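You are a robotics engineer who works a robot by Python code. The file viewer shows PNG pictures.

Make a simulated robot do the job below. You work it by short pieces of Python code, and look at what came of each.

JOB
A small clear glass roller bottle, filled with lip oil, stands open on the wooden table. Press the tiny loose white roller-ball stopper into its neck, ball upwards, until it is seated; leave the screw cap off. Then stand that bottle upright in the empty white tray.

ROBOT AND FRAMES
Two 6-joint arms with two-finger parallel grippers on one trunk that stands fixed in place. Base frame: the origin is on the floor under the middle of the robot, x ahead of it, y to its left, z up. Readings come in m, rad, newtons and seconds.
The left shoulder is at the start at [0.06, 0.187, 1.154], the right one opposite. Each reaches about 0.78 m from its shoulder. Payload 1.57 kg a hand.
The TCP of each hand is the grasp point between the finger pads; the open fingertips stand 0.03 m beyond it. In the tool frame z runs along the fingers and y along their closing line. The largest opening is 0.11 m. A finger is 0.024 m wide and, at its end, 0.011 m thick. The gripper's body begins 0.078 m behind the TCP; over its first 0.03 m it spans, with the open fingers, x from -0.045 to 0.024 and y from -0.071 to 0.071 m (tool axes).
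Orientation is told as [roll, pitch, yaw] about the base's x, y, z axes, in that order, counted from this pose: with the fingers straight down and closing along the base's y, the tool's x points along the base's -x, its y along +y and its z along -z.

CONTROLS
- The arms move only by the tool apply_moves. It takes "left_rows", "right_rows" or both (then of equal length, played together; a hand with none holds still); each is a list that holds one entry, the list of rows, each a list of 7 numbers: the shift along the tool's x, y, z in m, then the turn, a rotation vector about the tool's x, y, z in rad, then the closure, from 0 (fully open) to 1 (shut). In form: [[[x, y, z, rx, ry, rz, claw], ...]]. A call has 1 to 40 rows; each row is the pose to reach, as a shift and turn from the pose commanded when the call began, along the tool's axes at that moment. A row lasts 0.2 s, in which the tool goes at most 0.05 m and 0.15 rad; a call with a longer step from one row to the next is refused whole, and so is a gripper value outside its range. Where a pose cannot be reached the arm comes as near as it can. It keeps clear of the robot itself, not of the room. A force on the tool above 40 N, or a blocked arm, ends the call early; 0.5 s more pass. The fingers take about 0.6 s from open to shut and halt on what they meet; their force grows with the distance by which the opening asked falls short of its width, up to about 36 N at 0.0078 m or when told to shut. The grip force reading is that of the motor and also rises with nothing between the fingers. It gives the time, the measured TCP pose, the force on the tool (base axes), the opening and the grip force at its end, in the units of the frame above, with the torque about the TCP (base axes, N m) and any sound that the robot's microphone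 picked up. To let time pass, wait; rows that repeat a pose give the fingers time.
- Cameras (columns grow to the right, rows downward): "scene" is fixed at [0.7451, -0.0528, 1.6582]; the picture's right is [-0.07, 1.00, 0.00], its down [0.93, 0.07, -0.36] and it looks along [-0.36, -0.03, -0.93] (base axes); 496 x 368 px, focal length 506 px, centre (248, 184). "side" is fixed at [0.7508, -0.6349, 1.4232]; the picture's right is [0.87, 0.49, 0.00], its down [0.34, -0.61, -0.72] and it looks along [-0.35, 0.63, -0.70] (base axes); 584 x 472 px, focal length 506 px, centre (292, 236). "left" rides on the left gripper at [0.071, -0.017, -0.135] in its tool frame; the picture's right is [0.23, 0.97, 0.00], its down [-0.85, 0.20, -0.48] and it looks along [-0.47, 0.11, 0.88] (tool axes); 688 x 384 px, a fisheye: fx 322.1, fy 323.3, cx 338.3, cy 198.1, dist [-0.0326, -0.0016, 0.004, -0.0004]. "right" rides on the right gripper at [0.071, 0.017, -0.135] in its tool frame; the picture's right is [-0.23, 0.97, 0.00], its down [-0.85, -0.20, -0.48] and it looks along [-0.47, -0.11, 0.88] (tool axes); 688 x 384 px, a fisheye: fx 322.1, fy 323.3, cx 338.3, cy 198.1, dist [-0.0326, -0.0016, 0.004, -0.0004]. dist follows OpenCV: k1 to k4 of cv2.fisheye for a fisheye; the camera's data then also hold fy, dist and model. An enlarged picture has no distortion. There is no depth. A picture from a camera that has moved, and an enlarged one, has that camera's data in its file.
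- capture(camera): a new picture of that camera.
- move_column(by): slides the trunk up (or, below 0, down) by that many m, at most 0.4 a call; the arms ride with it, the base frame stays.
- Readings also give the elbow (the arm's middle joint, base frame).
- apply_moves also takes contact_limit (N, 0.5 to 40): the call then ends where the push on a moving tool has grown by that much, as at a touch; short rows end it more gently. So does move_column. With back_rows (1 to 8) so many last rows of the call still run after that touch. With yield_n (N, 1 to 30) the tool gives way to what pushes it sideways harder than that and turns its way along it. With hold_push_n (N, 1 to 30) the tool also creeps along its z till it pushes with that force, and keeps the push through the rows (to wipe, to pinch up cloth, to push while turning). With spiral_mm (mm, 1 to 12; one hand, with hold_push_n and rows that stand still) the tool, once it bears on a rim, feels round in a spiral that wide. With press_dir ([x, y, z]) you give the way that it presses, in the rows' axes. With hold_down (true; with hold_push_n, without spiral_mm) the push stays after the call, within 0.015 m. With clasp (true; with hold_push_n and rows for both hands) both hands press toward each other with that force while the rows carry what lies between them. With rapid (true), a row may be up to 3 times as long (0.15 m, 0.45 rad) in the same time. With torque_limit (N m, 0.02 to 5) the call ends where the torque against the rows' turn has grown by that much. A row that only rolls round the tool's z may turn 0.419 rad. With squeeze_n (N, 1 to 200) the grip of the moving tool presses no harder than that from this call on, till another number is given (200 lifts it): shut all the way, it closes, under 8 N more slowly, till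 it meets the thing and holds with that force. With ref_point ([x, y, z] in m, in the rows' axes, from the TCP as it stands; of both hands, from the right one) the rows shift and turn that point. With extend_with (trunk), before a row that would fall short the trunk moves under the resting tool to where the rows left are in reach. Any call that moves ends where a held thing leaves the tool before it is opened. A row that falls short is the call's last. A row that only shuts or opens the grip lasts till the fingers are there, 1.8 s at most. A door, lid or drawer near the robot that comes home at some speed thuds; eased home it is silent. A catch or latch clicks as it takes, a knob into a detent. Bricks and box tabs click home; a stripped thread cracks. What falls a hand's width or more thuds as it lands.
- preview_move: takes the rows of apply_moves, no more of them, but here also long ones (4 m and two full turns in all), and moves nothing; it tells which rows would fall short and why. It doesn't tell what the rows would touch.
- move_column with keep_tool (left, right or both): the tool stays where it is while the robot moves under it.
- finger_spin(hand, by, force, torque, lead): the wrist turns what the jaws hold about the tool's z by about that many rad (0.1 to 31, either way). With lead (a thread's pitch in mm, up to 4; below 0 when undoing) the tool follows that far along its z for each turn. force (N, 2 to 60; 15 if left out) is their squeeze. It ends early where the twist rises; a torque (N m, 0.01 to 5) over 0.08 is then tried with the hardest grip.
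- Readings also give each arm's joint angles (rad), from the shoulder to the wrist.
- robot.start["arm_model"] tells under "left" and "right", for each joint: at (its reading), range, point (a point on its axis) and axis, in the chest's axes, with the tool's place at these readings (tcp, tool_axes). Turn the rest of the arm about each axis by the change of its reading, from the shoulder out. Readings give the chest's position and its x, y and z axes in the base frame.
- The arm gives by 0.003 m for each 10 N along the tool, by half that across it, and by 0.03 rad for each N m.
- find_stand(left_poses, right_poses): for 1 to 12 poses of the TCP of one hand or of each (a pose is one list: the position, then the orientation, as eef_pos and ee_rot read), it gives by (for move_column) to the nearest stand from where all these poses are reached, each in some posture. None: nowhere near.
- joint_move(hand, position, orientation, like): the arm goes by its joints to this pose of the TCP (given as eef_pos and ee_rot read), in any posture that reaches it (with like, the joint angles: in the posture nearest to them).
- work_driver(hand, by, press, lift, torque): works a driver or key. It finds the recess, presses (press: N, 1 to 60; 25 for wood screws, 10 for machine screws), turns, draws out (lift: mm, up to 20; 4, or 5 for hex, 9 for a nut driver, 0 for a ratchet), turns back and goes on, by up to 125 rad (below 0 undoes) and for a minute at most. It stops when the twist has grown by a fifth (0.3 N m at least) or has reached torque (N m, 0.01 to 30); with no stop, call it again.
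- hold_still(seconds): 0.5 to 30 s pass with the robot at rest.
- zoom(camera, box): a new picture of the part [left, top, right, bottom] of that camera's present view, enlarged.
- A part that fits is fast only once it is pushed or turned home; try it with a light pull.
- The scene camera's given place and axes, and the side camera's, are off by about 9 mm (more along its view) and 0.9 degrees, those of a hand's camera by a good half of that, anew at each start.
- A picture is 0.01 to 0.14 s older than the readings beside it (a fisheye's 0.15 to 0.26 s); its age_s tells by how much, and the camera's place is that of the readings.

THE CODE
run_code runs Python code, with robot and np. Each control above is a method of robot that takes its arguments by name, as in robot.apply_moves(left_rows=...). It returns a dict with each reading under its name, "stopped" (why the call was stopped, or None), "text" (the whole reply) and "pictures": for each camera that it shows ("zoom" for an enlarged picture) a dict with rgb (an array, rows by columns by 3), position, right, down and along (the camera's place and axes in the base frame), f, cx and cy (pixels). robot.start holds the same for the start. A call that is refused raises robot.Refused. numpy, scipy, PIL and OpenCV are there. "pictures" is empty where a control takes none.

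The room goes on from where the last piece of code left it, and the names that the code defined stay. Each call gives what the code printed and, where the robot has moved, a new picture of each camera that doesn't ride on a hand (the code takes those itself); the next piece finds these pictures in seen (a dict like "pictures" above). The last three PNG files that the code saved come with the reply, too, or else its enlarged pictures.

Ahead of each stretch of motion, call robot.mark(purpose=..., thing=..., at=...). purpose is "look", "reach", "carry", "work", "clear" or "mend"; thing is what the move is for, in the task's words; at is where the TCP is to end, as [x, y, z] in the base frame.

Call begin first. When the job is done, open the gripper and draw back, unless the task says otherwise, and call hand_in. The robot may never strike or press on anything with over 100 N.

Request:
begin()

```text
The code runs in /workdir/runs/start0.
time_s: 0.0
left_eef_pos: [0.4493, 0.134, 1.0458]
left_ee_rot: [-0.001, 0.001, -0.002]
left_wrist_force: [0.1, 0.4, -0.4]
left_ft_torque: [-0.01, -0.04, 0.01]
left_width: 0.1099
left_grip_force: 0.1
left_joint angles: [-0.134, 0.471, 0.0, 1.653, 0.0, 1.016, 0.133]
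left_elbow: [0.2214, 0.1675, 1.3923]
right_eef_pos: [0.4086, -0.2505, 1.0387]
right_ee_rot: [-0.001, 0.002, 0.002]
right_wrist_force: [0.1, 0.1, 0.5]
right_ft_torque: [0.02, 0.0, -0.01]
right_width: 0.1102
right_grip_force: 0.1
right_joint angles: [0.182, 0.367, 0.0, 1.857, 0.0, 0.916, -0.18]
right_elbow: [0.1906, -0.2094, 1.4094]
trunk travel left (down, up): [-0.682, 0.308]
chest position: [0.0012, -0.0017, 1.1538]
chest axes: [[1.0, -0.0002, -0.0013], [0.0002, 1.0, 0.0003], [0.0013, -0.0003, 1.0]]
at 0 s; pictures: scene, side
```

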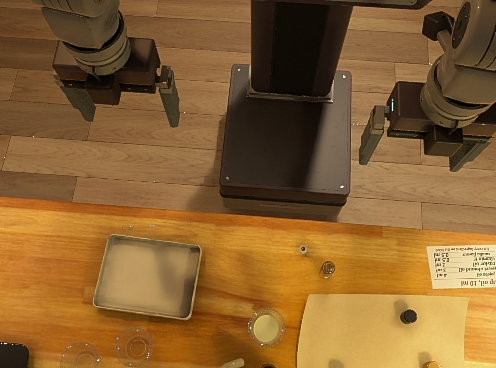

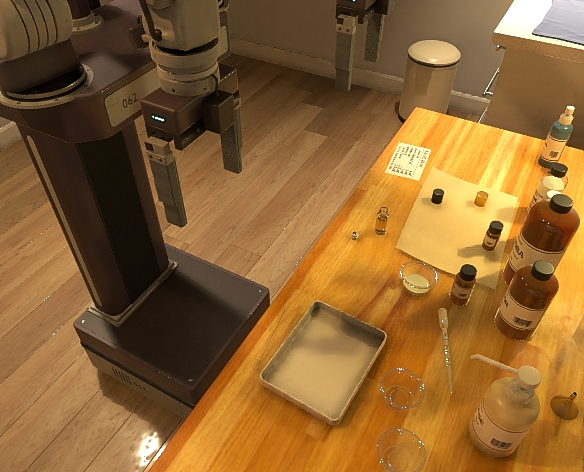

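```python
from PIL import Image
print(robot.start.keys())
print(robot.start['pictures'].keys())
for k,p in robot.start['pictures'].items():
    print(k,{a:b for a,b in p.items() if a!='rgb'})
def save(p,name): Image.fromarray(np.asarray(p['rgb']).astype(np.uint8)).save(name)
z1=robot.zoom(camera='scene',box=[285,230,345,290])['pictures']['zoom']
z2=robot.zoom(camera='side',box=[335,190,405,260])['pictures']['zoom']
for p in (z1,z2): print({a:b for a,b in p.items() if a!='rgb'},p['rgb'].shape)
save(z1,'z1.png');save(z2,'z2.png')
print(robot.start['arm_model'])
```

```text
dict_keys(['stopped', 'text', 'time_s', 'left_eef_pos', 'left_ee_rot', 'left_wrist_force', 'left_ft_torque', 'left_width', 'left_grip_force', 'left_joint angles', 'left_elbow', 'right_eef_pos', 'right_ee_rot', 'right_wrist_force', 'right_ft_torque', 'right_width', 'right_grip_force', 'right_joint angles', 'right_elbow', 'trunk travel left (down, up)', 'chest position', 'chest axes', 'pictures', 'arm_model'])
dict_keys(['scene', 'right', 'left', 'side'])
scene {'position': array([ 0.7451, -0.0528,  1.6582]), 'right': array([-0.0737,  0.9973,  0.    ]), 'down': array([ 0.931 ,  0.0688, -0.3585]), 'along': array([-0.3575, -0.0264, -0.9335]), 'f': 505.5, 'cx': 248.0, 'cy': 184.0, 'age_s': 0.037}
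right {'position': array([ 0.3386, -0.2352,  1.1741]), 'right': array([ 2.261e-01,  9.742e-01, -2.000e-04]), 'down': array([ 0.8559, -0.1985,  0.4775]), 'along': array([ 0.4651, -0.1081, -0.8787]), 'f': 322.1, 'cx': 338.3, 'cy': 198.1, 'fy': 323.3, 'dist': array([-0.0326, -0.0016,  0.004 , -0.0004]), 'model': 'fisheye', 'age_s': 0.238}
left {'position': array([0.3783, 0.1175, 1.1816]), 'right': array([-2.272e-01,  9.738e-01, -2.000e-04]), 'down': array([0.8546, 0.1993, 0.4795]), 'along': array([ 0.4669,  0.1088, -0.8775]), 'f': 322.1, 'cx': 338.3, 'cy': 198.1, 'fy': 323.3, 'dist': array([-0.0326, -0.0016,  0.004 , -0.0004]), 'model': 'fisheye', 'age_s': 0.224}
side {'position': array([ 0.7508, -0.6349,  1.4232]), 'right': array([0.8742, 0.4855, 0.    ]), 'down': array([ 0.3393, -0.6109, -0.7153]), 'along': array([-0.3473,  0.6254, -0.6988]), 'f': 505.5, 'cx': 292.0, 'cy': 236.0, 'age_s': 0.02}
{'position': array([ 0.7451, -0.0528,  1.6582]), 'right': array([-0.0737,  0.9973,  0.    ]), 'down': array([ 0.931 ,  0.0688, -0.3585]), 'along': array([-0.3575, -0.0264, -0.9335]), 'f': 3100.6, 'cx': -162.9, 'cy': -282.1, 'age_s': 0.037} (368, 496, 3)
{'position': array([ 0.7508, -0.6349,  1.4232]), 'right': array([0.8742, 0.4855, 0.    ]), 'down': array([ 0.3393, -0.6109, -0.7153]), 'along': array([-0.3473,  0.6254, -0.6988]), 'f': 3408.5, 'cx': -233.9, 'cy': 310.2, 'age_s': 0.02} (472, 584, 3)
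{'left': {'at': [-0.13422, 0.47141, 0.0, 1.6523, -0.00052, 1.01613, 0.13334], 'range': [[-2.25147, 2.25147], [-0.31416, 2.70526], [0.0, 0.0], [0.03491, 2.56563], [-2.86234, 2.86234], [-0.95993, 2.00713], [-3.00197, 3.00197]], 'point': [[0.0586, 0.1877, -0.0996], [0.0585, 0.1877, 0.0004], [0.0969, 0.1826, 0.0768], [0.2162, 0.1665, 0.2399], [0.3014, 0.155, 0.2262], [0.4457, 0.1355, 0.1367], [0.4459, 0.1355, 0.0667]], 'axis': [[-0.0013, 0.0003, 1.0], [0.1338, 0.991, -0.0001], [0.0, 0.0, 0.0], [0.1338, 0.991, -0.0001], [-0.8441, 0.114, 0.524], [0.1341, 0.991, 0.0004], [-0.0032, 0.0001, 1.0]], 'slides': [False, False, False, False, False, False, False], 'tcp': [0.4464, 0.1355, -0.1063], 'tool_axes': [[-1.0, 0.0011, -0.0032], [0.0011, 1.0, -0.0001], [0.0032, -0.0001, -1.0]]}, 'right': {'at': [0.18064, 0.36687, 0.0, 1.8579, 0.0, 0.91665, -0.18047], 'range': [[-2.25147, 2.25147], [-0.31416, 2.70526], [0.0, 0.0], [0.03491, 2.56563], [-2.86234, 2.86234], [-0.95993, 2.00713], [-3.00197, 3.00197]], 'point': [[0.0586, -0.187, -0.0995], [0.0585, -0.187, 0.0005], [0.0886, -0.1925, 0.0805], [0.1896, -0.2109, 0.2554], [0.2724, -0.2261, 0.2331], [0.406, -0.2505, 0.1293], [0.4061, -0.2505, 0.0593]], 'axis': [[0.0013, -0.0003, -1.0], [0.1797, 0.9837, -0.0001], [0.0, 0.0, 0.0], [0.1797, 0.9837, -0.0001], [0.7816, -0.1428, -0.6072], [0.1797, 0.9837, -0.0001], [0.0016, -0.0004, -1.0]], 'slides': [False, False, False, False, False, False, False], 'tcp': [0.4064, -0.2506, -0.1137], 'tool_axes': [[-1.0, 0.0001, -0.0016], [0.0002, 1.0, -0.0004], [0.0016, -0.0004, -1.0]]}}
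at 0 s; pictures: z1.png, z2.png
```

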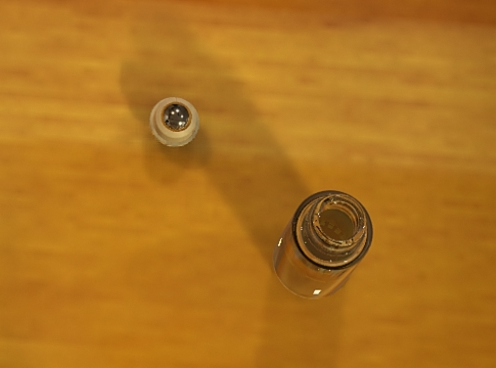

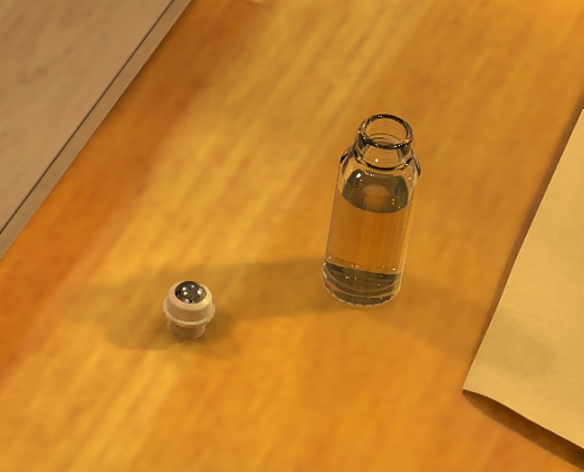

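```python
import cv2
def ray(p,u,v):
    if p.get('model')=='fisheye':
        K=np.array([[p['f'],0,p['cx']],[0,p['fy'],p['cy']],[0,0,1]])
        x,y=cv2.fisheye.undistortPoints(np.array([[[u,v]]],float),K,np.array(p['dist'],float))[0,0]
    else:
        x=(u-p['cx'])/p['f'];y=(v-p['cy'])/p.get('fy',p['f'])
    d=x*np.array(p['right'])+y*np.array(p['down'])+np.array(p['along'])
    return np.array(p['position'],float),d/np.linalg.norm(d)
def tri(*rs):
    A=np.zeros((3,3));b=np.zeros(3)
    for o,d in rs:
        M=np.eye(3)-np.outer(d,d);A+=M;b+=M@o
    X=np.linalg.solve(A,b)
    return X,[float(np.linalg.norm(np.cross(X-o,d))) for o,d in rs]
def onz(r,z):
    o,d=r;return o+d*(z-o[2])/d[2]
def proj(p,X):
    q=np.array(X)-p['position'];x,y,z=q@p['right'],q@p['down'],q@p['along']
    if p.get('model')=='fisheye':
        K=np.array([[p['f'],0,p['cx']],[0,p['fy'],p['cy']],[0,0,1]])
        return cv2.fisheye.distortPoints(np.array([[[x/z,y/z]]]),K,np.array(p['dist'],float))[0,0]
    return np.array([p['cx']+p['f']*x/z,p['cy']+p.get('fy',p['f'])*y/z])
np.set_printoptions(precision=4,suppress=True)
print('ball',tri(ray(z1,176.5,117),ray(z2,190,293)))
print('mouth',tri(ray(z1,339,220),ray(z2,386,131)))
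print('bottle base',tri(ray(z1,311,261),ray(z2,361,279)))
S=robot.start['pictures']
for a,b in [((107,235),(262,376)),((201,245),(316,301)),((191,320),(386,333)),((93,306),(337,424))]:
    print(tri(ray(S['scene'],*a),ray(S['side'],*b)))
save(S['left'],'l.png');save(S['right'],'r.png')
```

```text
ball (array([0.5177, 0.0322, 0.7501]), [0.0003980497595167177, 0.00039804975951678295])
mouth (array([0.5546, 0.0746, 0.7942]), [6.292455424444546e-05, 6.292455424464837e-05])
bottle base (array([0.5547, 0.0749, 0.7367]), [0.00011638091048850339, 0.00011638091048842843])
(array([ 0.526 , -0.3244,  0.7716]), [0.002973457862539219, 0.0029734578625392172])
(array([ 0.5276, -0.1547,  0.7572]), [0.0022793881979996634, 0.002279388197999596])
(array([ 0.6571, -0.1582,  0.7572]), [0.0016132840439222842, 0.0016132840439223295])
(array([ 0.65  , -0.3309,  0.7588]), [0.0020870790117462515, 0.0020870790117461873])
at 0 s; pictures: l.png, r.png
```

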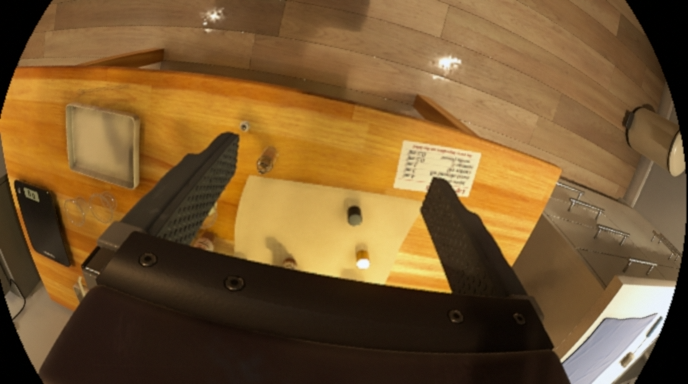

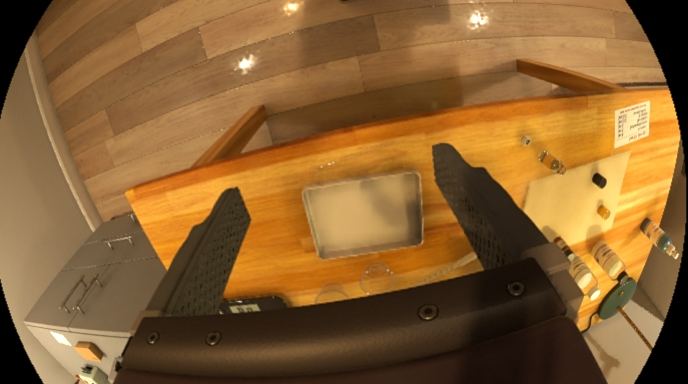

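```python
def zm(cam,box): return robot.zoom(camera=cam,box=[int(round(b)) for b in box])['pictures']['zoom']
def tile(ps,name,scale=1):
    ims=[np.asarray(p['rgb'] if isinstance(p,dict) else p).astype(np.uint8) for p in ps]
    h=max(i.shape[0] for i in ims)
    im=np.hstack([np.pad(i,((0,h-i.shape[0]),(0,0),(0,0))) for i in ims])
    if scale!=1: im=cv2.resize(im,None,fx=scale,fy=scale,interpolation=cv2.INTER_CUBIC)
    Image.fromarray(im).save(name)
a=zm('side',[130,110,270,235]);b=zm('side',[310,5,420,100])
tile([a,b],'a.png')
c=zm('scene',[45,45,195,140]);d=zm('scene',[350,90,496,185])
tile([c,d],'b.png')
e=zm('side',[340,224,370,248]);f=zm('side',[362,200,402,240])
tile([e,f],'c.png')
print(e['f'],f['f'])
```

```text
8087.9 5964.8
at 0 s; pictures: a.png, b.png, c.png
```

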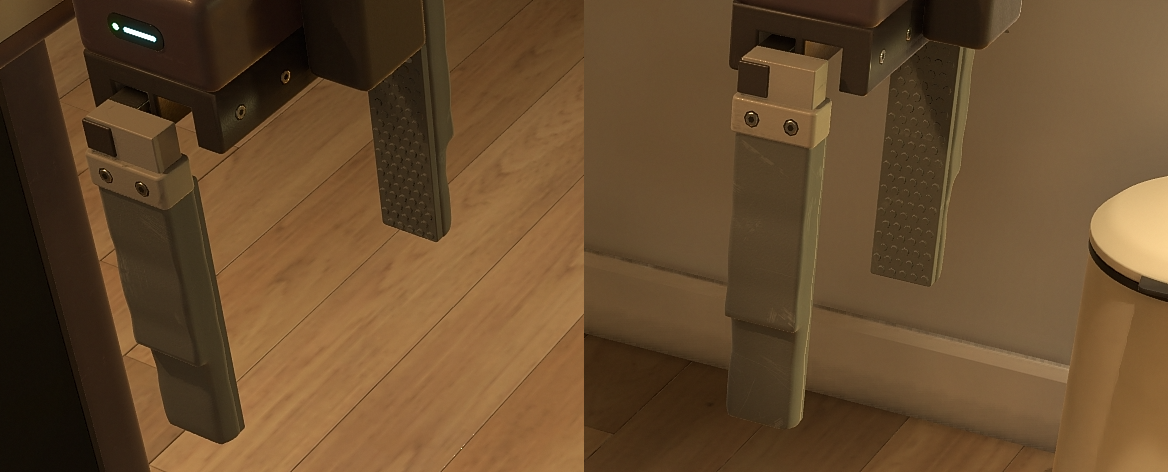

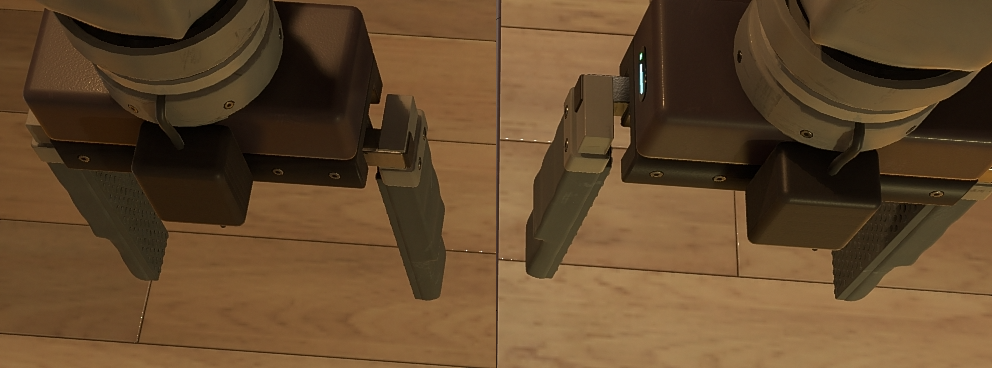

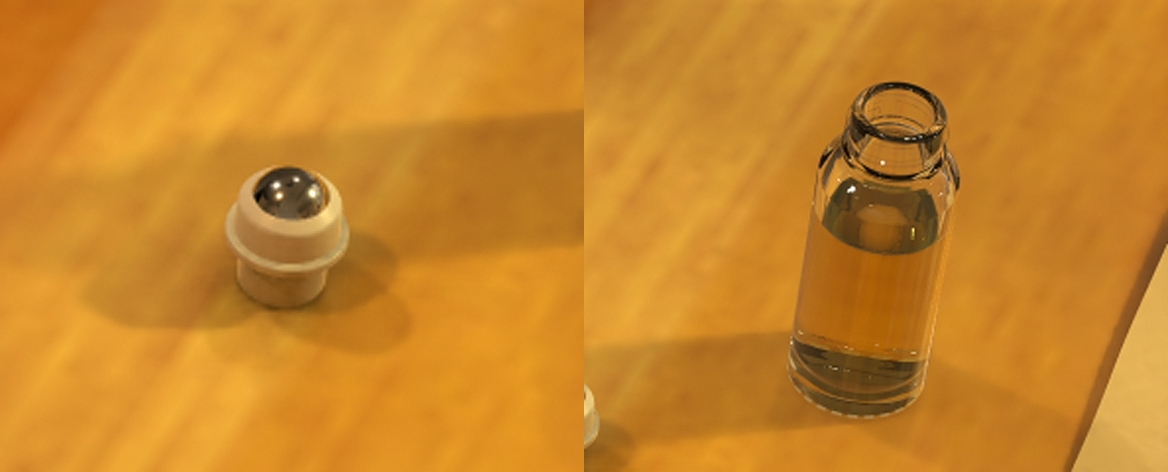

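```python
from scipy.spatial.transform import Rotation as Rot
R0=np.diag([-1.,1,-1])
def Rof(rpy): return Rot.from_euler('xyz',rpy).as_matrix()@R0
def pose(r,h): return np.array(r[h+'_eef_pos'],float),Rof(r[h+'_ee_rot'])
st=robot.start
print(st['left_eef_pos'],st['left_ee_rot'],st['left_width'])
for h in('left','right'):
    P,R=pose(st,h);p=S[h]
    print(h,R.T@(p['position']-P),R.T@p['right'],R.T@p['down'],R.T@p['along'])
def tips(r,h,hw=0.012):
    P,R=pose(r,h);w=r[h+'_width']/2
    return {(sx,sy):P+R@np.array([sx*hw,sy*w,0.03]) for sx in(-1,1) for sy in(-1,1)}
def zat(cam,X,half,base=None):
    base=base or robot.capture(camera=cam)['pictures'][cam]
    u,v=proj(base,X);H,W=base['rgb'].shape[:2]
    return zm(cam,[max(0,u-half),max(0,v-half),min(W,u+half),min(H,v+half)])
def draw(p,pts,col=(0,255,255)):
    im=np.ascontiguousarray(p['rgb']).astype(np.uint8).copy()
    for X in pts:
        u,v=proj(p,X);cv2.drawMarker(im,(int(round(u)),int(round(v))),col,cv2.MARKER_CROSS,7,1)
    return im
def gam(im,g=0.6): return (255*(np.asarray(im)/255.)**g).astype(np.uint8)
Z={}
for h in('left','right'):
    T=tips(st,h);ims=[]
    for sy in(-1,1):
        z=zat(h,(T[(1,sy)]+T[(-1,sy)])/2,35);Z[h,sy]=z
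        ims.append(gam(draw(z,T.values())))
        print({a:b for a,b in z.items() if a!='rgb'},z['rgb'].shape)
    tile(ims,h+'.png')
```

```text
[0.4493, 0.134, 1.0458] [-0.001, 0.001, -0.002] 0.1099
left [ 0.0711 -0.0168 -0.1357] [ 0.2291  0.9733 -0.0005] [-0.8537  0.2005 -0.4806] [-0.4676  0.1106  0.8769]
right [ 0.0702  0.0153 -0.1353] [-0.228   0.9737 -0.0012] [-0.8545 -0.2007 -0.479 ] [-0.4666 -0.1082  0.8779]
{'position': array([0.3783, 0.1175, 1.1816]), 'right': array([-0.2272,  0.9738, -0.0002]), 'down': array([0.8546, 0.1993, 0.4795]), 'along': array([ 0.4669,  0.1088, -0.8775]), 'f': 2566.5, 'cx': 1155.1, 'cy': 748.6, 'age_s': 0.224} (688, 688, 3)
{'position': array([0.3783, 0.1175, 1.1816]), 'right': array([-0.2272,  0.9738, -0.0002]), 'down': array([0.8546, 0.1993, 0.4795]), 'along': array([ 0.4669,  0.1088, -0.8775]), 'f': 2566.5, 'cx': -406.1, 'cy': 412.7, 'age_s': 0.224} (688, 688, 3)
{'position': array([ 0.3386, -0.2352,  1.1741]), 'right': array([ 0.2261,  0.9742, -0.0002]), 'down': array([ 0.8559, -0.1985,  0.4775]), 'along': array([ 0.4651, -0.1081, -0.8787]), 'f': 2566.5, 'cx': 1090.3, 'cy': 412.7, 'age_s': 0.238} (688, 688, 3)
{'position': array([ 0.3386, -0.2352,  1.1741]), 'right': array([ 0.2261,  0.9742, -0.0002]), 'down': array([ 0.8559, -0.1985,  0.4775]), 'along': array([ 0.4651, -0.1081, -0.8787]), 'f': 2566.5, 'cx': -480.6, 'cy': 757.8, 'age_s': 0.238} (688, 688, 3)
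at 0 s; pictures: left.png, right.png
```

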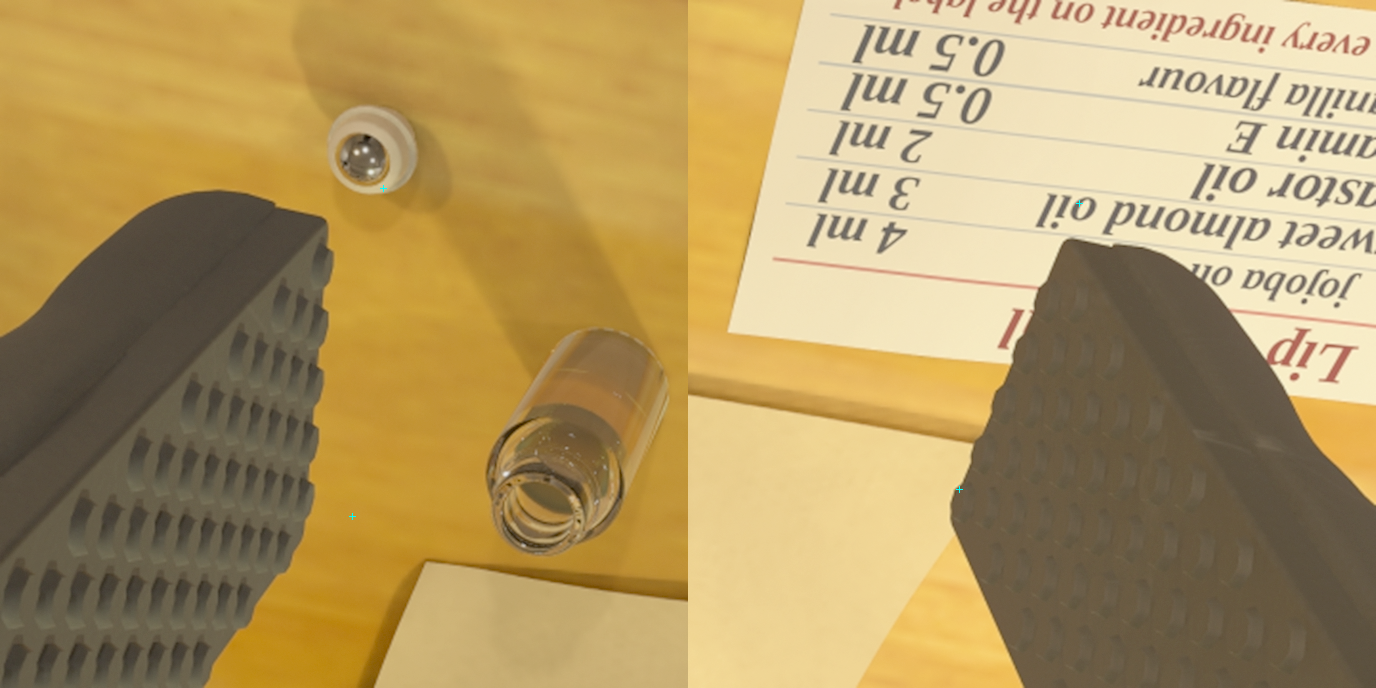

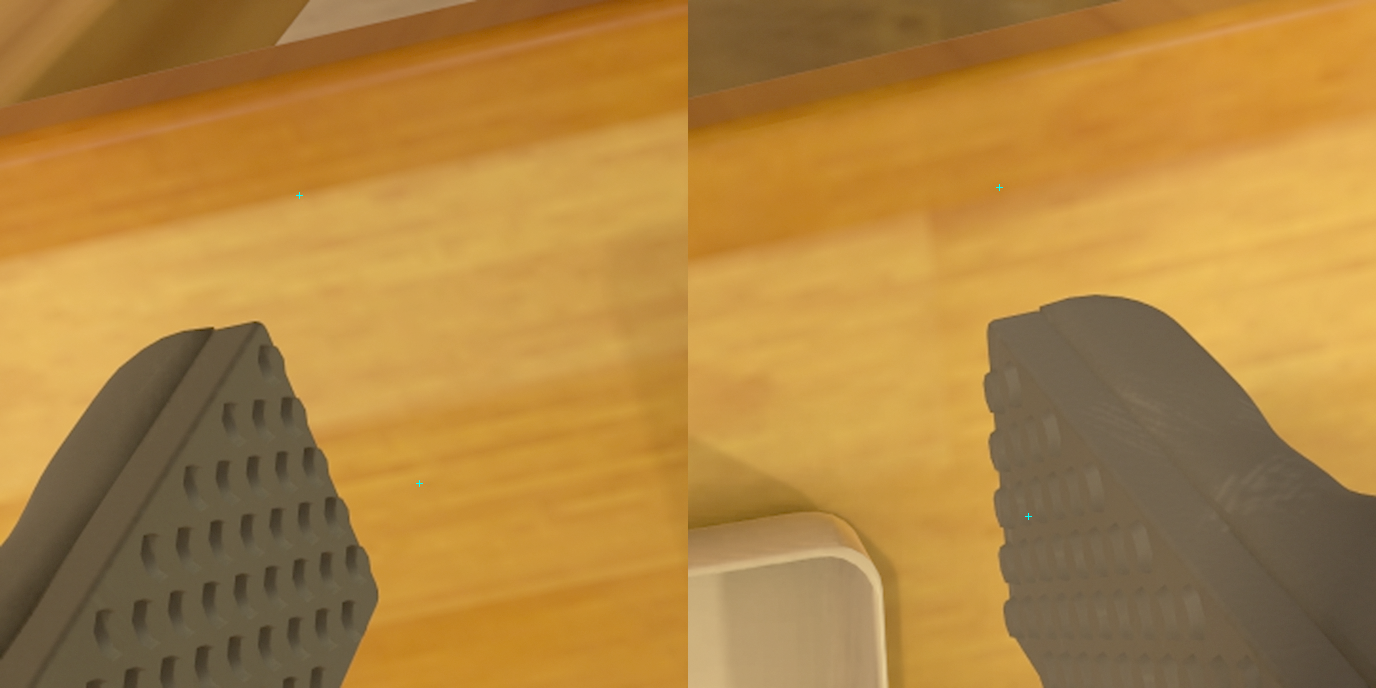

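```python
L={'ball':np.array([0.5177,0.0322,0.7501]),'mouth':np.array([0.5546,0.0746,0.7942]),
'paper':onz(ray(S['scene'],309,294),0.737),'c1':onz(ray(S['scene'],427,246),0.737),'c2':onz(ray(S['scene'],433,289),0.737)}
print(L)
A={}
mid=(L['ball']+L['paper'])/2+np.array([0,0.01,0.015]);cm=(L['c1']+L['c2'])/2
A['scene',0]=zat('scene',mid,36);A['scene',1]=zat('scene',cm,36)
A['side',0]=zat('side',mid,40);A['side',1]=zat('side',cm+np.array([0,0.04,0]),40)
A['right',0]=zat('right',mid,38);A['right',1]=zat('right',cm+np.array([0,0.04,0]),35)
A['left',1]=zat('left',cm+np.array([0,0.05,0]),50)
tile([A['scene',0],A['scene',1],A['side',0]],'a.png')
tile([A['side',1],A['left',1]],'b.png')
tile([A['right',0],A['right',1]],'c.png')
print({k:v['rgb'].shape for k,v in A.items()})
```

```text
{'ball': array([0.5177, 0.0322, 0.7501]), 'mouth': array([0.5546, 0.0746, 0.7942]), 'paper': array([0.5959, 0.0464, 0.737 ]), 'c1': array([0.4912, 0.2631, 0.737 ]), 'c2': array([0.5705, 0.2697, 0.737 ])}
{('scene', 0): (368, 496, 3), ('scene', 1): (368, 496, 3), ('side', 0): (472, 584, 3), ('side', 1): (472, 584, 3), ('right', 0): (688, 688, 3), ('right', 1): (688, 688, 3), ('left', 1): (688, 688, 3)}
at 0 s; pictures: a.png, b.png, c.png
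```

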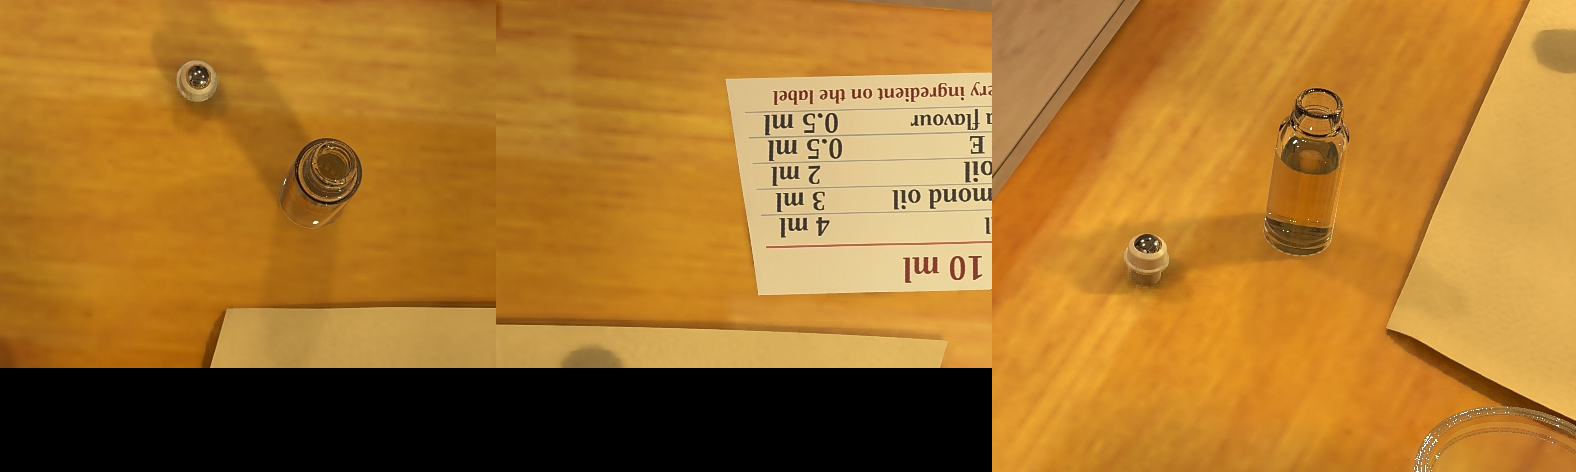

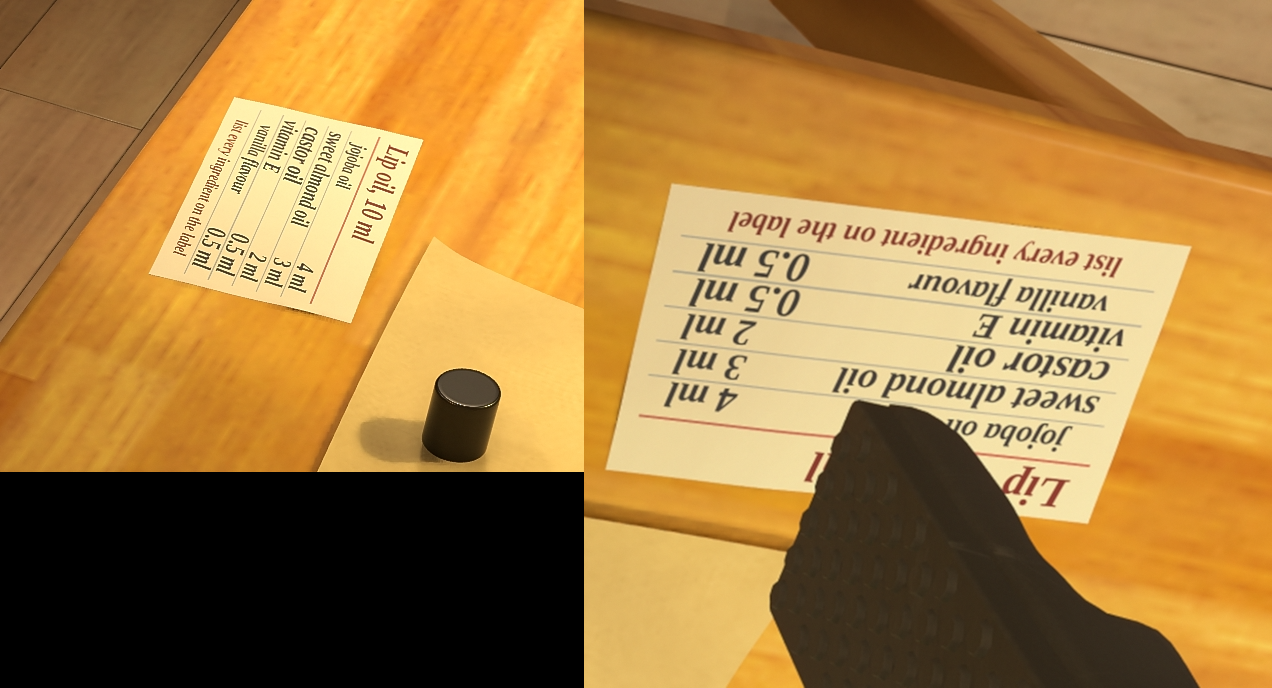

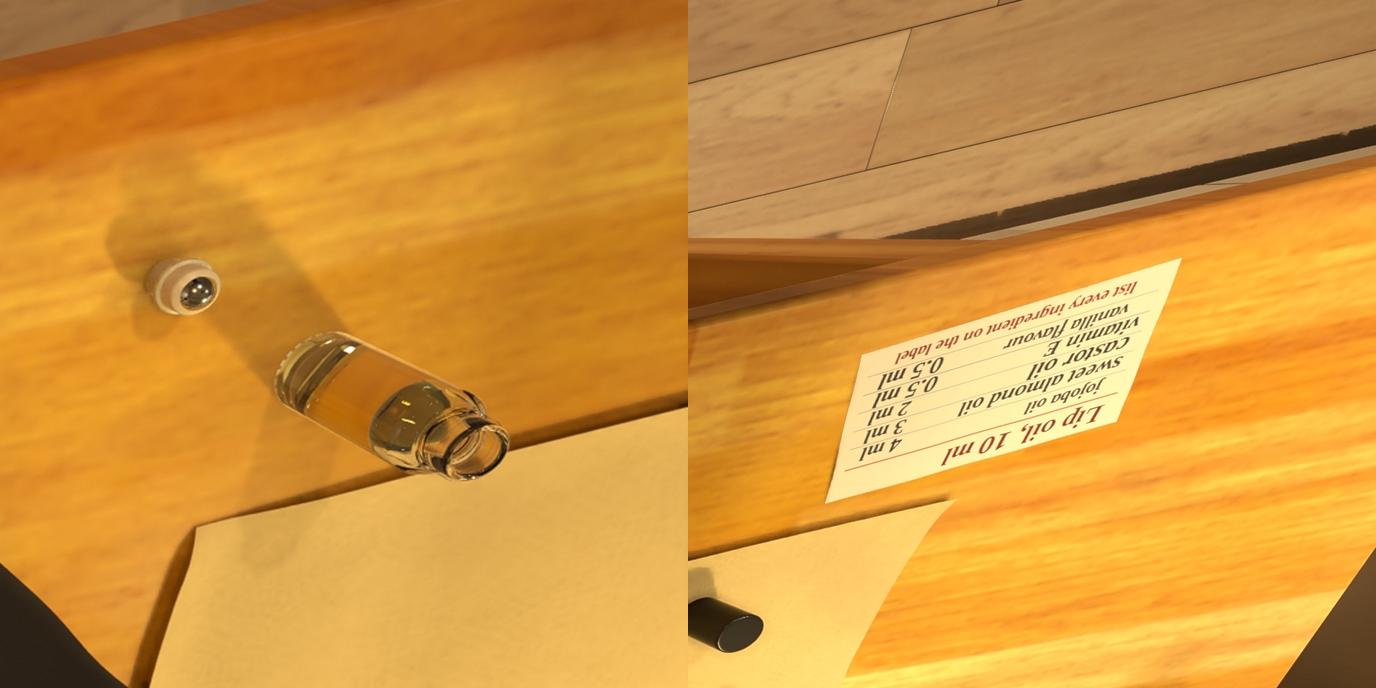

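```python
from scipy.optimize import least_squares
CAMS=['scene','side','left','right']
def Rc(p):
    M=np.array([p['right'],p['down'],p['along']],float).T
    U,_,V=np.linalg.svd(M);return U@V
def fix(p,cam,E=None):
    e=(E if E is not None else ERR)[cam];R=Rc(p);q=dict(p)
    q['position']=np.array(p['position'])+R@e[:3];R2=R@Rot.from_rotvec(e[3:]).as_matrix()
    q['right'],q['down'],q['along']=R2.T;return q
OBS=[]
def ob(p,cam,name,u,v,s=1.5): OBS.append(({k:x for k,x in p.items() if k!='rgb'},cam,name,np.array([u,v],float),s))
def tp(r,h,sx,sy):
    P,R=pose(r,h);return ('tip',P,R,r[h+'_width'],sx,sy)
for n,u,v in[('ball',365,159),('mouth',539,513),('paper',425,562)]: ob(Z['left',-1],'left',n,u,v)
ob(Z['left',1],'left','c2',40,332)
for h,sy,pts in[('left',-1,[(327,218),(302,535)]),('left',1,[(378,239),(263,516)]),('right',-1,[(261,321),(379,597)]),('right',1,[(300,321),(325,637)])]:
    for sx,uv in zip((1,-1),pts): ob(Z[h,sy],h,tp(st,h,sx,sy),*uv,s=4)
for k,l in {('scene',0):[('ball',198.5,76.5),('mouth',333,162.5),('paper',227,308.5)],
('scene',1):[('c1',230,79),('c2',262.5,295),('paper2',452,341)],
('side',0):[('ball',156,244.5),('mouth',327,103),('paper',395,329)],
('side',1):[('c1',149,274),('c2',351,322.5),('c3',423,139.5),('c4',234,97),('paper2',434,237)],
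('left',1):[('c1',87,184),('c2',22,469.5),('c3',504,523),('c4',607,246.5)],
('right',0):[('ball',197,292),('mouth',477,451.5),('paper',196.5,527)],
('right',1):[('c1',174,354.5),('c2',137.5,503),('c3',428,421.5),('c4',494,258),('paper2',267,499)]}.items():
    for n,u,v in l: ob(A[k],k[0],n,u,v)
sa=zm('side',[130,110,270,235]);sb=zm('side',[310,5,420,100])
ob(sa,'side',tp(st,'right',1,1),382,224,3);ob(sa,'side',tp(st,'right',-1,1),438,241,3)
ob(sb,'side',tp(st,'left',1,1),287,273,3);ob(sb,'side',tp(st,'left',-1,1),349,286,3)
def BA(verbose=True):
    global ERR,LM,FG
    names=sorted({o[2] for o in OBS if isinstance(o[2],str)})
    x0=np.concatenate([np.zeros(24),[0.0115,0.0007]]+[tri(*[ray(o[0],*o[3]) for o in OBS if isinstance(o[2],str) and o[2]==n])[0] for n in names])
    def un(x): return {c:x[6*i:6*i+6] for i,c in enumerate(CAMS)},x[24:26],{n:x[26+3*i:29+3*i] for i,n in enumerate(names)}
    def res(x):
        E,g,M=un(x);r=[]
        for p,cam,n,uv,s in OBS:
            X=M[n] if isinstance(n,str) else n[1]+n[2]@np.array([n[4]*g[0],n[5]*(n[3]/2+g[1]),0.03])
            r+=list((proj(fix(p,cam,E),X)-uv)/s)
        for c in CAMS:
            k=1 if c in('scene','side') else 0.55
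            r+=list(E[c]/(k*np.array([.006,.006,.009,.01,.01,.01])))
        r+=[(g[0]-0.0115)/0.0005,(g[1]-0.0005)/0.0005]
        zs=np.array([M[n][2] for n in('c1','c2','c3','c4')]);r+=list((zs-zs.mean())/0.0005)
        return np.array(r)
    s=least_squares(res,x0,x_scale=0.001)
    ERR,FG,LM=un(s.x);sd=np.sqrt(np.diag(np.linalg.inv(s.jac.T@s.jac)));_,_,SD=un(sd)
    if verbose:
        print('cost',s.cost,'n',len(s.fun)-len(s.x),'fg',FG)
        for c in CAMS: print(c,ERR[c])
        for n in names: print(n,LM[n],SD[n])
        for i,o in enumerate(OBS):
            if np.abs(s.fun[2*i:2*i+2]).max()>1.3: print('res',i,o[1],o[2] if isinstance(o[2],str) else 'tip',s.fun[2*i:2*i+2]*o[4])
BA()
```

```text
cost 10.751952056694074 n 64 fg [0.0116 0.0007]
scene [ 0.0012  0.0005  0.0141  0.001  -0.0121 -0.0045]
side [-0.0039  0.0007  0.0014  0.003   0.0004  0.0018]
left [ 0.0017 -0.0012  0.0022  0.0054  0.002   0.0018]
right [ 0.0013 -0.0088  0.0006 -0.0013  0.0032 -0.0017]
ball [0.5185 0.02   0.7629] [0.0009 0.0008 0.0015]
c1 [0.4926 0.2421 0.7498] [0.001  0.0014 0.0018]
c2 [0.5678 0.2501 0.7497] [0.0011 0.0014 0.0018]
c3 [0.5546 0.3761 0.7496] [0.0012 0.0021 0.0019]
c4 [0.4793 0.3683 0.7496] [0.0011 0.002  0.0019]
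mouth [0.5544 0.0617 0.8063] [0.0009 0.0008 0.0013]
paper [0.5954 0.0341 0.7502] [0.0011 0.001  0.0016]
paper2 [0.5789 0.3123 0.7518] [0.0012 0.0018 0.0019]
at 0 s; pictures: 032_zoom.png, 033_zoom.png
```

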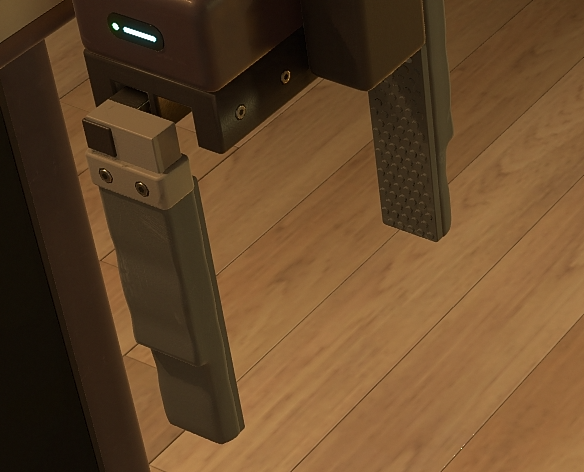

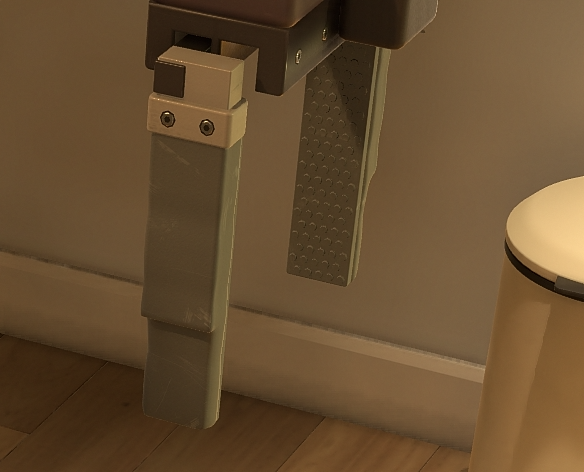

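```python
from scipy.spatial.transform import Slerp
sc=fix(S['scene'],'scene');sd_=fix(S['side'],'side')
for a,b in [((107,235),(262,376)),((201,245),(316,301)),((191,320),(386,333)),((93,306),(337,424)),((267,326),(419,274))]:
    print(tri(ray(sc,*a),ray(sd_,*b)))
print('edge',onz(ray(sc,100,205),.75),onz(ray(sc,300,219),.75))
def Rtool(az,below):
    return Rof([0,-np.radians(90-below),np.radians(az)])
def rows_from(P0,R0_,poses,cl):
    cl=np.broadcast_to(cl,(len(poses),))
    return [[list(map(float,np.r_[R0_.T@(P-P0),Rot.from_matrix(R0_.T@R).as_rotvec(),c])) for (P,R),c in zip(poses,cl)]]
def bez(pts,t):
    pts=[np.array(p,float) for p in pts]
    while len(pts)>1: pts=[a*(1-t)+b*t for a,b in zip(pts[:-1],pts[1:])]
    return pts[0]
def ease(t): t=np.clip(t,0,1);return t*t*(3-2*t)
def path(pts,Ra,Rb,n,rot_end=1.0,t0=0,t1=1):
    sl=Slerp([0,1],Rot.from_matrix([Ra,Rb]));out=[]
    for i in range(1,n+1):
        t=(i/n-t0)/(t1-t0);out.append((bez(pts,ease(t)),sl(ease(t/rot_end)).as_matrix()))
    return out
PL,RL=pose(st,'left');PR,RR=pose(st,'right')
RL1=Rtool(27,90);PL1=np.array([0.5185,0.020,0.815])
RR1=Rtool(14,52);PR1=np.array([0.42,-0.10,0.83])
n=14
pl=path([PL,PL1+[0,0,0.11],PL1],RL,RL1,n,0.85);pr=path([PR,PR1],RR,RR1,n)
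ramp=ease(np.arange(1,n+1)/(n*0.7))
lr=rows_from(PL,RL,pl,ramp*(1-0.032/0.11));rr=rows_from(PR,RR,pr,ramp*(1-0.056/0.11))
print(robot.preview_move(left_rows=lr,right_rows=rr)['text'])
RG=Rtool(27,35);G=np.array([0.5544,0.0617,0.776]);PG=G-0.014*RG[:,2]
PI=np.array([0.5544,0.0617,0.837])
print(robot.preview_move(left_rows=rows_from(PL,RL,[(PL1,RL1),(PL1-[0,0,.027],RL1),(PI+[0,0,.03],RL1),(PI+[0,0,.03],RL1),(PI,RL1)],[.7,.7,.88,.88,.88]),
  right_rows=rows_from(PR,RR,[(PR1,RR1),(PR1,RR1),(PR1,RR1),(PG,RG),(PG,RG)],[.5,.5,.5,.5,.8]))['text'])
RT=Rtool(-6,35);PT=np.array([0.592,-0.245,0.778])-0.014*RT[:,2]
print(robot.preview_move(right_rows=rows_from(PR,RR,[(PR1,RR1),(PG,RG),(PG+[0,0,.06],RG),(PT+[0,0,.06],RT),(PT,RT)],.5))['text'])
tile([zm('scene',[380,0,496,90]),zm('side',[250,290,400,430])],'a.png')
```

```text
(array([ 0.5262, -0.3283,  0.78  ]), [0.0010684199345205505, 0.001068419934520431])
(array([ 0.5278, -0.1618,  0.7673]), [0.0010243439671224184, 0.001024343967122294])
(array([ 0.6545, -0.1642,  0.7655]), [0.0022320779287697753, 0.0022320779287699176])
(array([ 0.6479, -0.3341,  0.7654]), [0.000597155148271332, 0.000597155148271199])
(array([ 0.6584, -0.0356,  0.7803]), [0.0008879388339902538, 0.0008879388339900153])
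edge [ 0.4614 -0.3617  0.75  ] [0.4591 0.0125 0.75  ]
right hand would fall short: row 7, 8, 9, 10, 11, 12, 13, 14 (row 7: the arm can't take that pose from this posture; short by 0.005 m and 0.017 rad; another posture of the arm reaches the last pose; with extend_with the robot looks for a place from which the rows are in reach)
right hand would fall short: row 1, 2, 3, 4, 5 (row 1: the arm can't take that pose from this posture; short by 0.136 m and 0.367 rad; another posture of the arm reaches the last pose; with extend_with the robot looks for a place from which the rows are in reach)
right hand would fall short: row 1, 2, 3, 4, 5 (row 1: the arm can't take that pose from this posture; short by 0.136 m and 0.367 rad; another posture of the arm reaches the last pose; with extend_with the robot looks for a place from which the rows are in reach)
at 0 s; pictures: scene, side, a.png
```

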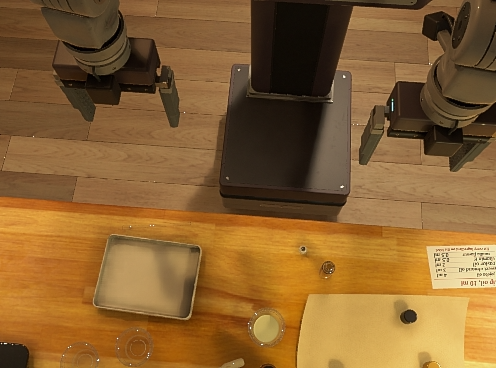

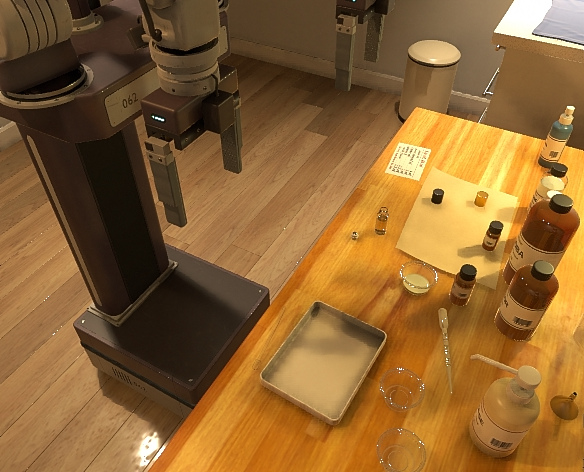

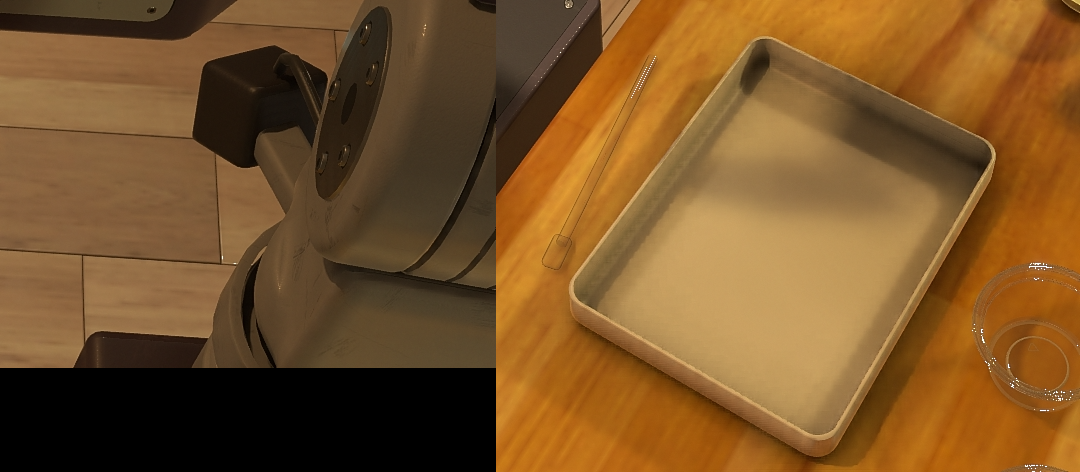

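```python
AM=robot.start['arm_model']
def fk(h,q,chest):
    m=AM[h];T=np.eye(4)
    for i in range(7):
        a=np.array(m['axis'][i]);
        if not a.any(): continue
        R=Rot.from_rotvec(a/np.linalg.norm(a)*(q[i]-m['at'][i])).as_matrix();p=np.array(m['point'][i])
        M=np.eye(4);M[:3,:3]=R;M[:3,3]=p-R@p;T=T@M
    return chest+T[:3,:3]@np.array(m['tcp'])+T[:3,3],T[:3,:3]@np.array(m['tool_axes']).T
def ik(h,P,R,q0,chest):
    idx=[0,1,3,4,5,6];q=np.array(q0,float)
    def f(x):
        q[idx]=x;p,r=fk(h,q,chest);return np.r_[p-P,0.2*Rot.from_matrix(R.T@r).as_rotvec(),1e-3*(x-np.array(q0)[idx])]
    s=least_squares(f,q[idx].copy());q[idx]=s.x;return q,np.linalg.norm(s.fun[:6])
chest=np.array(st['chest position']);SH=chest+np.array(AM['right']['point'][0])
def azr(P): return np.degrees(np.arctan2(P[1]-SH[1],P[0]-SH[0]))
def Rrad(P,below,roll=0): return Rtool(azr(P),below)@Rot.from_rotvec([0,0,np.radians(roll)]).as_matrix()
print(azr(PR),azr(PR1),azr(G),Rot.from_matrix(RR.T@Rrad(PR,90,azr(PR))).as_rotvec())
T0=np.array([0.592,-0.245,0.778])
for P,b in[(PR1,55),(np.array([0.47,0.017,0.80]),42),(PG,35),(PG+[0,0,.06],35),(PT+[0,0,.06],35),(PT,35)]:
    print(ik('right',P,Rrad(P,b),[0,1,0,1.8,0,-.6,0],chest))
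RR1=Rrad(PR1,55)
pr=[]
for i in range(1,n+1):
    e=ease(i/n);P=bez([PR,PR1],e);pr.append((P,Rrad(P,90-35*e,azr(PR)*(1-e))))
rr=rows_from(PR,RR,pr,ramp*(1-0.056/0.11))
print(robot.preview_move(left_rows=lr,right_rows=rr)['text'])
RG=Rrad(G,35);PG=G-0.014*RG[:,2];RT=Rrad(T0,35);PT=T0-0.014*RT[:,2]
print(robot.preview_move(left_rows=rows_from(PL,RL,pl+[(PL1-[0,0,.027],RL1),(PI+[0,0,.03],RL1),(PI+[0,0,.03],RL1),(PI,RL1),(PI-[0,0,.01],RL1)],.8),
  right_rows=rows_from(PR,RR,pr+[(PR1,RR1),(PR1,RR1),(PG,RG),(PG,RG),(PG,RG)],.5))['text'])
print(robot.preview_move(right_rows=rows_from(PR,RR,pr+[(PG,RG),(PG+[0,0,.06],RG),(PT+[0,0,.06],RT),(PT,RT)],.5))['text'])
```

```text
-10.04733257921967 13.833957803430971 26.85162012741104 [-0.001 -0.002  0.002]
(array([-0.2418,  0.9987,  0.    ,  2.3807, -0.0005, -0.8473,  0.001 ]), np.float64(5.4013071030036764e-06))
(array([-0.4654,  1.2389,  0.    ,  2.0459, -0.0003, -0.9797,  0.0012]), np.float64(5.697444232501084e-06))
(array([-0.4692,  1.3991,  0.    ,  1.65  , -0.0001, -0.8662,  0.0012]), np.float64(4.343372248275553e-06))
(array([-0.469 ,  1.1956,  0.    ,  1.816 , -0.0003, -0.8288,  0.0012]), np.float64(3.504836183743626e-06))
(array([ 0.1051,  1.1741,  0.    ,  1.9087,  0.0001, -0.8996,  0.0003]), np.float64(3.655523787443486e-06))
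(array([ 0.1051,  1.38  ,  0.    ,  1.7449,  0.0001, -0.9417,  0.0003]), np.float64(4.350608405454096e-06))
every row is in reach
every row is in reach
every row is in reach
at 0 s; pictures: scene, side
```

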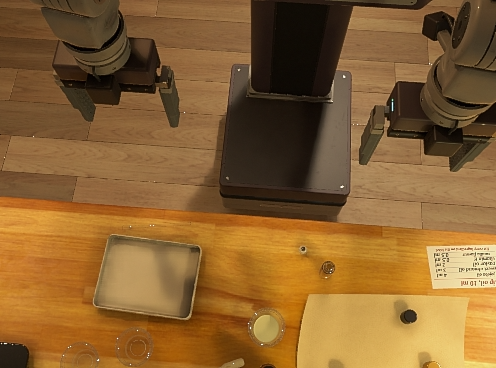

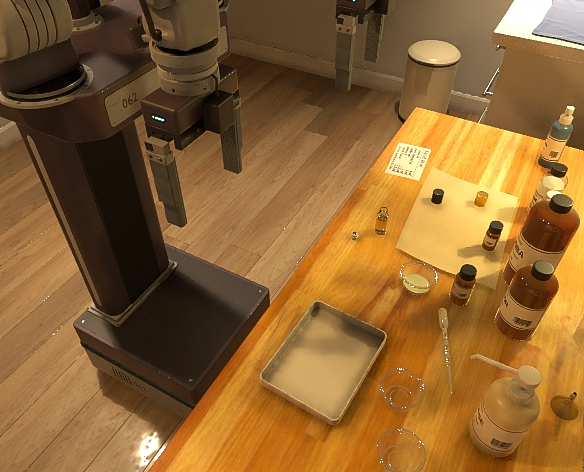

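```python
CMD={'left':(PL,RL),'right':(PR,RR)}
def show(r):
    print('stopped:',r['stopped'])
    print(r['text'])
def go(left=None,lc=None,right=None,rc=None,**kw):
    global last
    a={}
    if left is not None: a['left_rows']=rows_from(*CMD['left'],left,lc)
    if right is not None: a['right_rows']=rows_from(*CMD['right'],right,rc)
    last=robot.apply_moves(**a,**kw)
    for h,p in(('left',left),('right',right)):
        if p is not None: CMD[h]=p[-1] if not last['stopped'] else (pose(last,h)[0],p[-1][1])
    show(last);return last
robot.mark(purpose='reach',thing='roller-ball stopper',at=[0.5185,0.020,0.789])
r1=go(pl,ramp*(1-0.032/0.11),pr,ramp*(1-0.056/0.11))
def look(cam,X,half):
    b=robot.capture(camera=cam)['pictures'][cam]
    u,v=proj(fix(b,cam),X);H,W=b['rgb'].shape[:2]
    return zm(cam,[max(0,u-half),max(0,v-half),min(W,u+half),min(H,v+half)])
B={}
B['lf']=robot.capture(camera='left')['pictures']['left'];B['rf']=robot.capture(camera='right')['pictures']['right']
tile([B['lf'],B['rf']],'a.png')
B['l']=look('left',LM['ball']+[0,0,0.01],45);B['r']=look('right',LM['ball']+[0,0,0.02],45)
pts=list(tips(r1,'left',FG[0]).values())+[LM['ball'],LM['mouth']]
tile([gam(draw(fix(B['l'],'left'),pts)),gam(draw(fix(B['r'],'right'),pts))],'b.png')
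for h,k in(('left','lf'),('right','rf')):
    P,R=pose(r1,h);p=B[k]
    print(h,R.T@(p['position']-P),R.T@p['right'],R.T@p['down'],R.T@p['along'])
```

```text
stopped: None
time_s: 4.0
left_eef_pos: [0.5184, 0.0222, 0.8158]
left_ee_rot: [0.002, 0.0, 0.471]
left_wrist_force: [-0.9, 0.1, 0.7]
left_ft_torque: [-0.02, -0.04, -0.02]
left_width: 0.033
left_grip_force: 0.0
left_joint angles: [-0.347, 1.258, 0.0, 1.079, -0.003, 0.805, 0.82]
left_elbow: [0.3252, 0.0894, 1.2085]
right_eef_pos: [0.4195, -0.1006, 0.8321]
right_ee_rot: [0.001, -0.613, 0.237]
right_wrist_force: [0.1, 0.3, 0.0]
right_ft_torque: [0.02, 0.01, -0.05]
right_width: 0.057
right_grip_force: 0.0
right_joint angles: [-0.239, 0.99, 0.0, 2.398, 0.0, -0.86, 0.002]
right_elbow: [0.3094, -0.1257, 1.2856]
left joints allow a turn about the tool's z of: [3.84, -2.094]
right joints allow a turn about the tool's z of: [2.967, -2.967]
trunk travel left (down, up): [-0.682, 0.308]
chest position: [0.0017, -0.0016, 1.1538]
chest axes: [[1.0, 0.0, -0.0017], [0.0, 1.0, 0.0002], [0.0017, -0.0002, 1.0]]
left [ 0.0703 -0.0186 -0.1344] [ 0.2258  0.9742 -0.0001] [-0.8556  0.1983 -0.478 ] [-0.4657  0.108   0.8783]
right [ 0.072   0.0162 -0.1363] [-0.2269  0.9739 -0.0003] [-0.8557 -0.1996 -0.4773] [-0.465  -0.108   0.8787]
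at 4 s; pictures: scene, side, a.png, b.png
```

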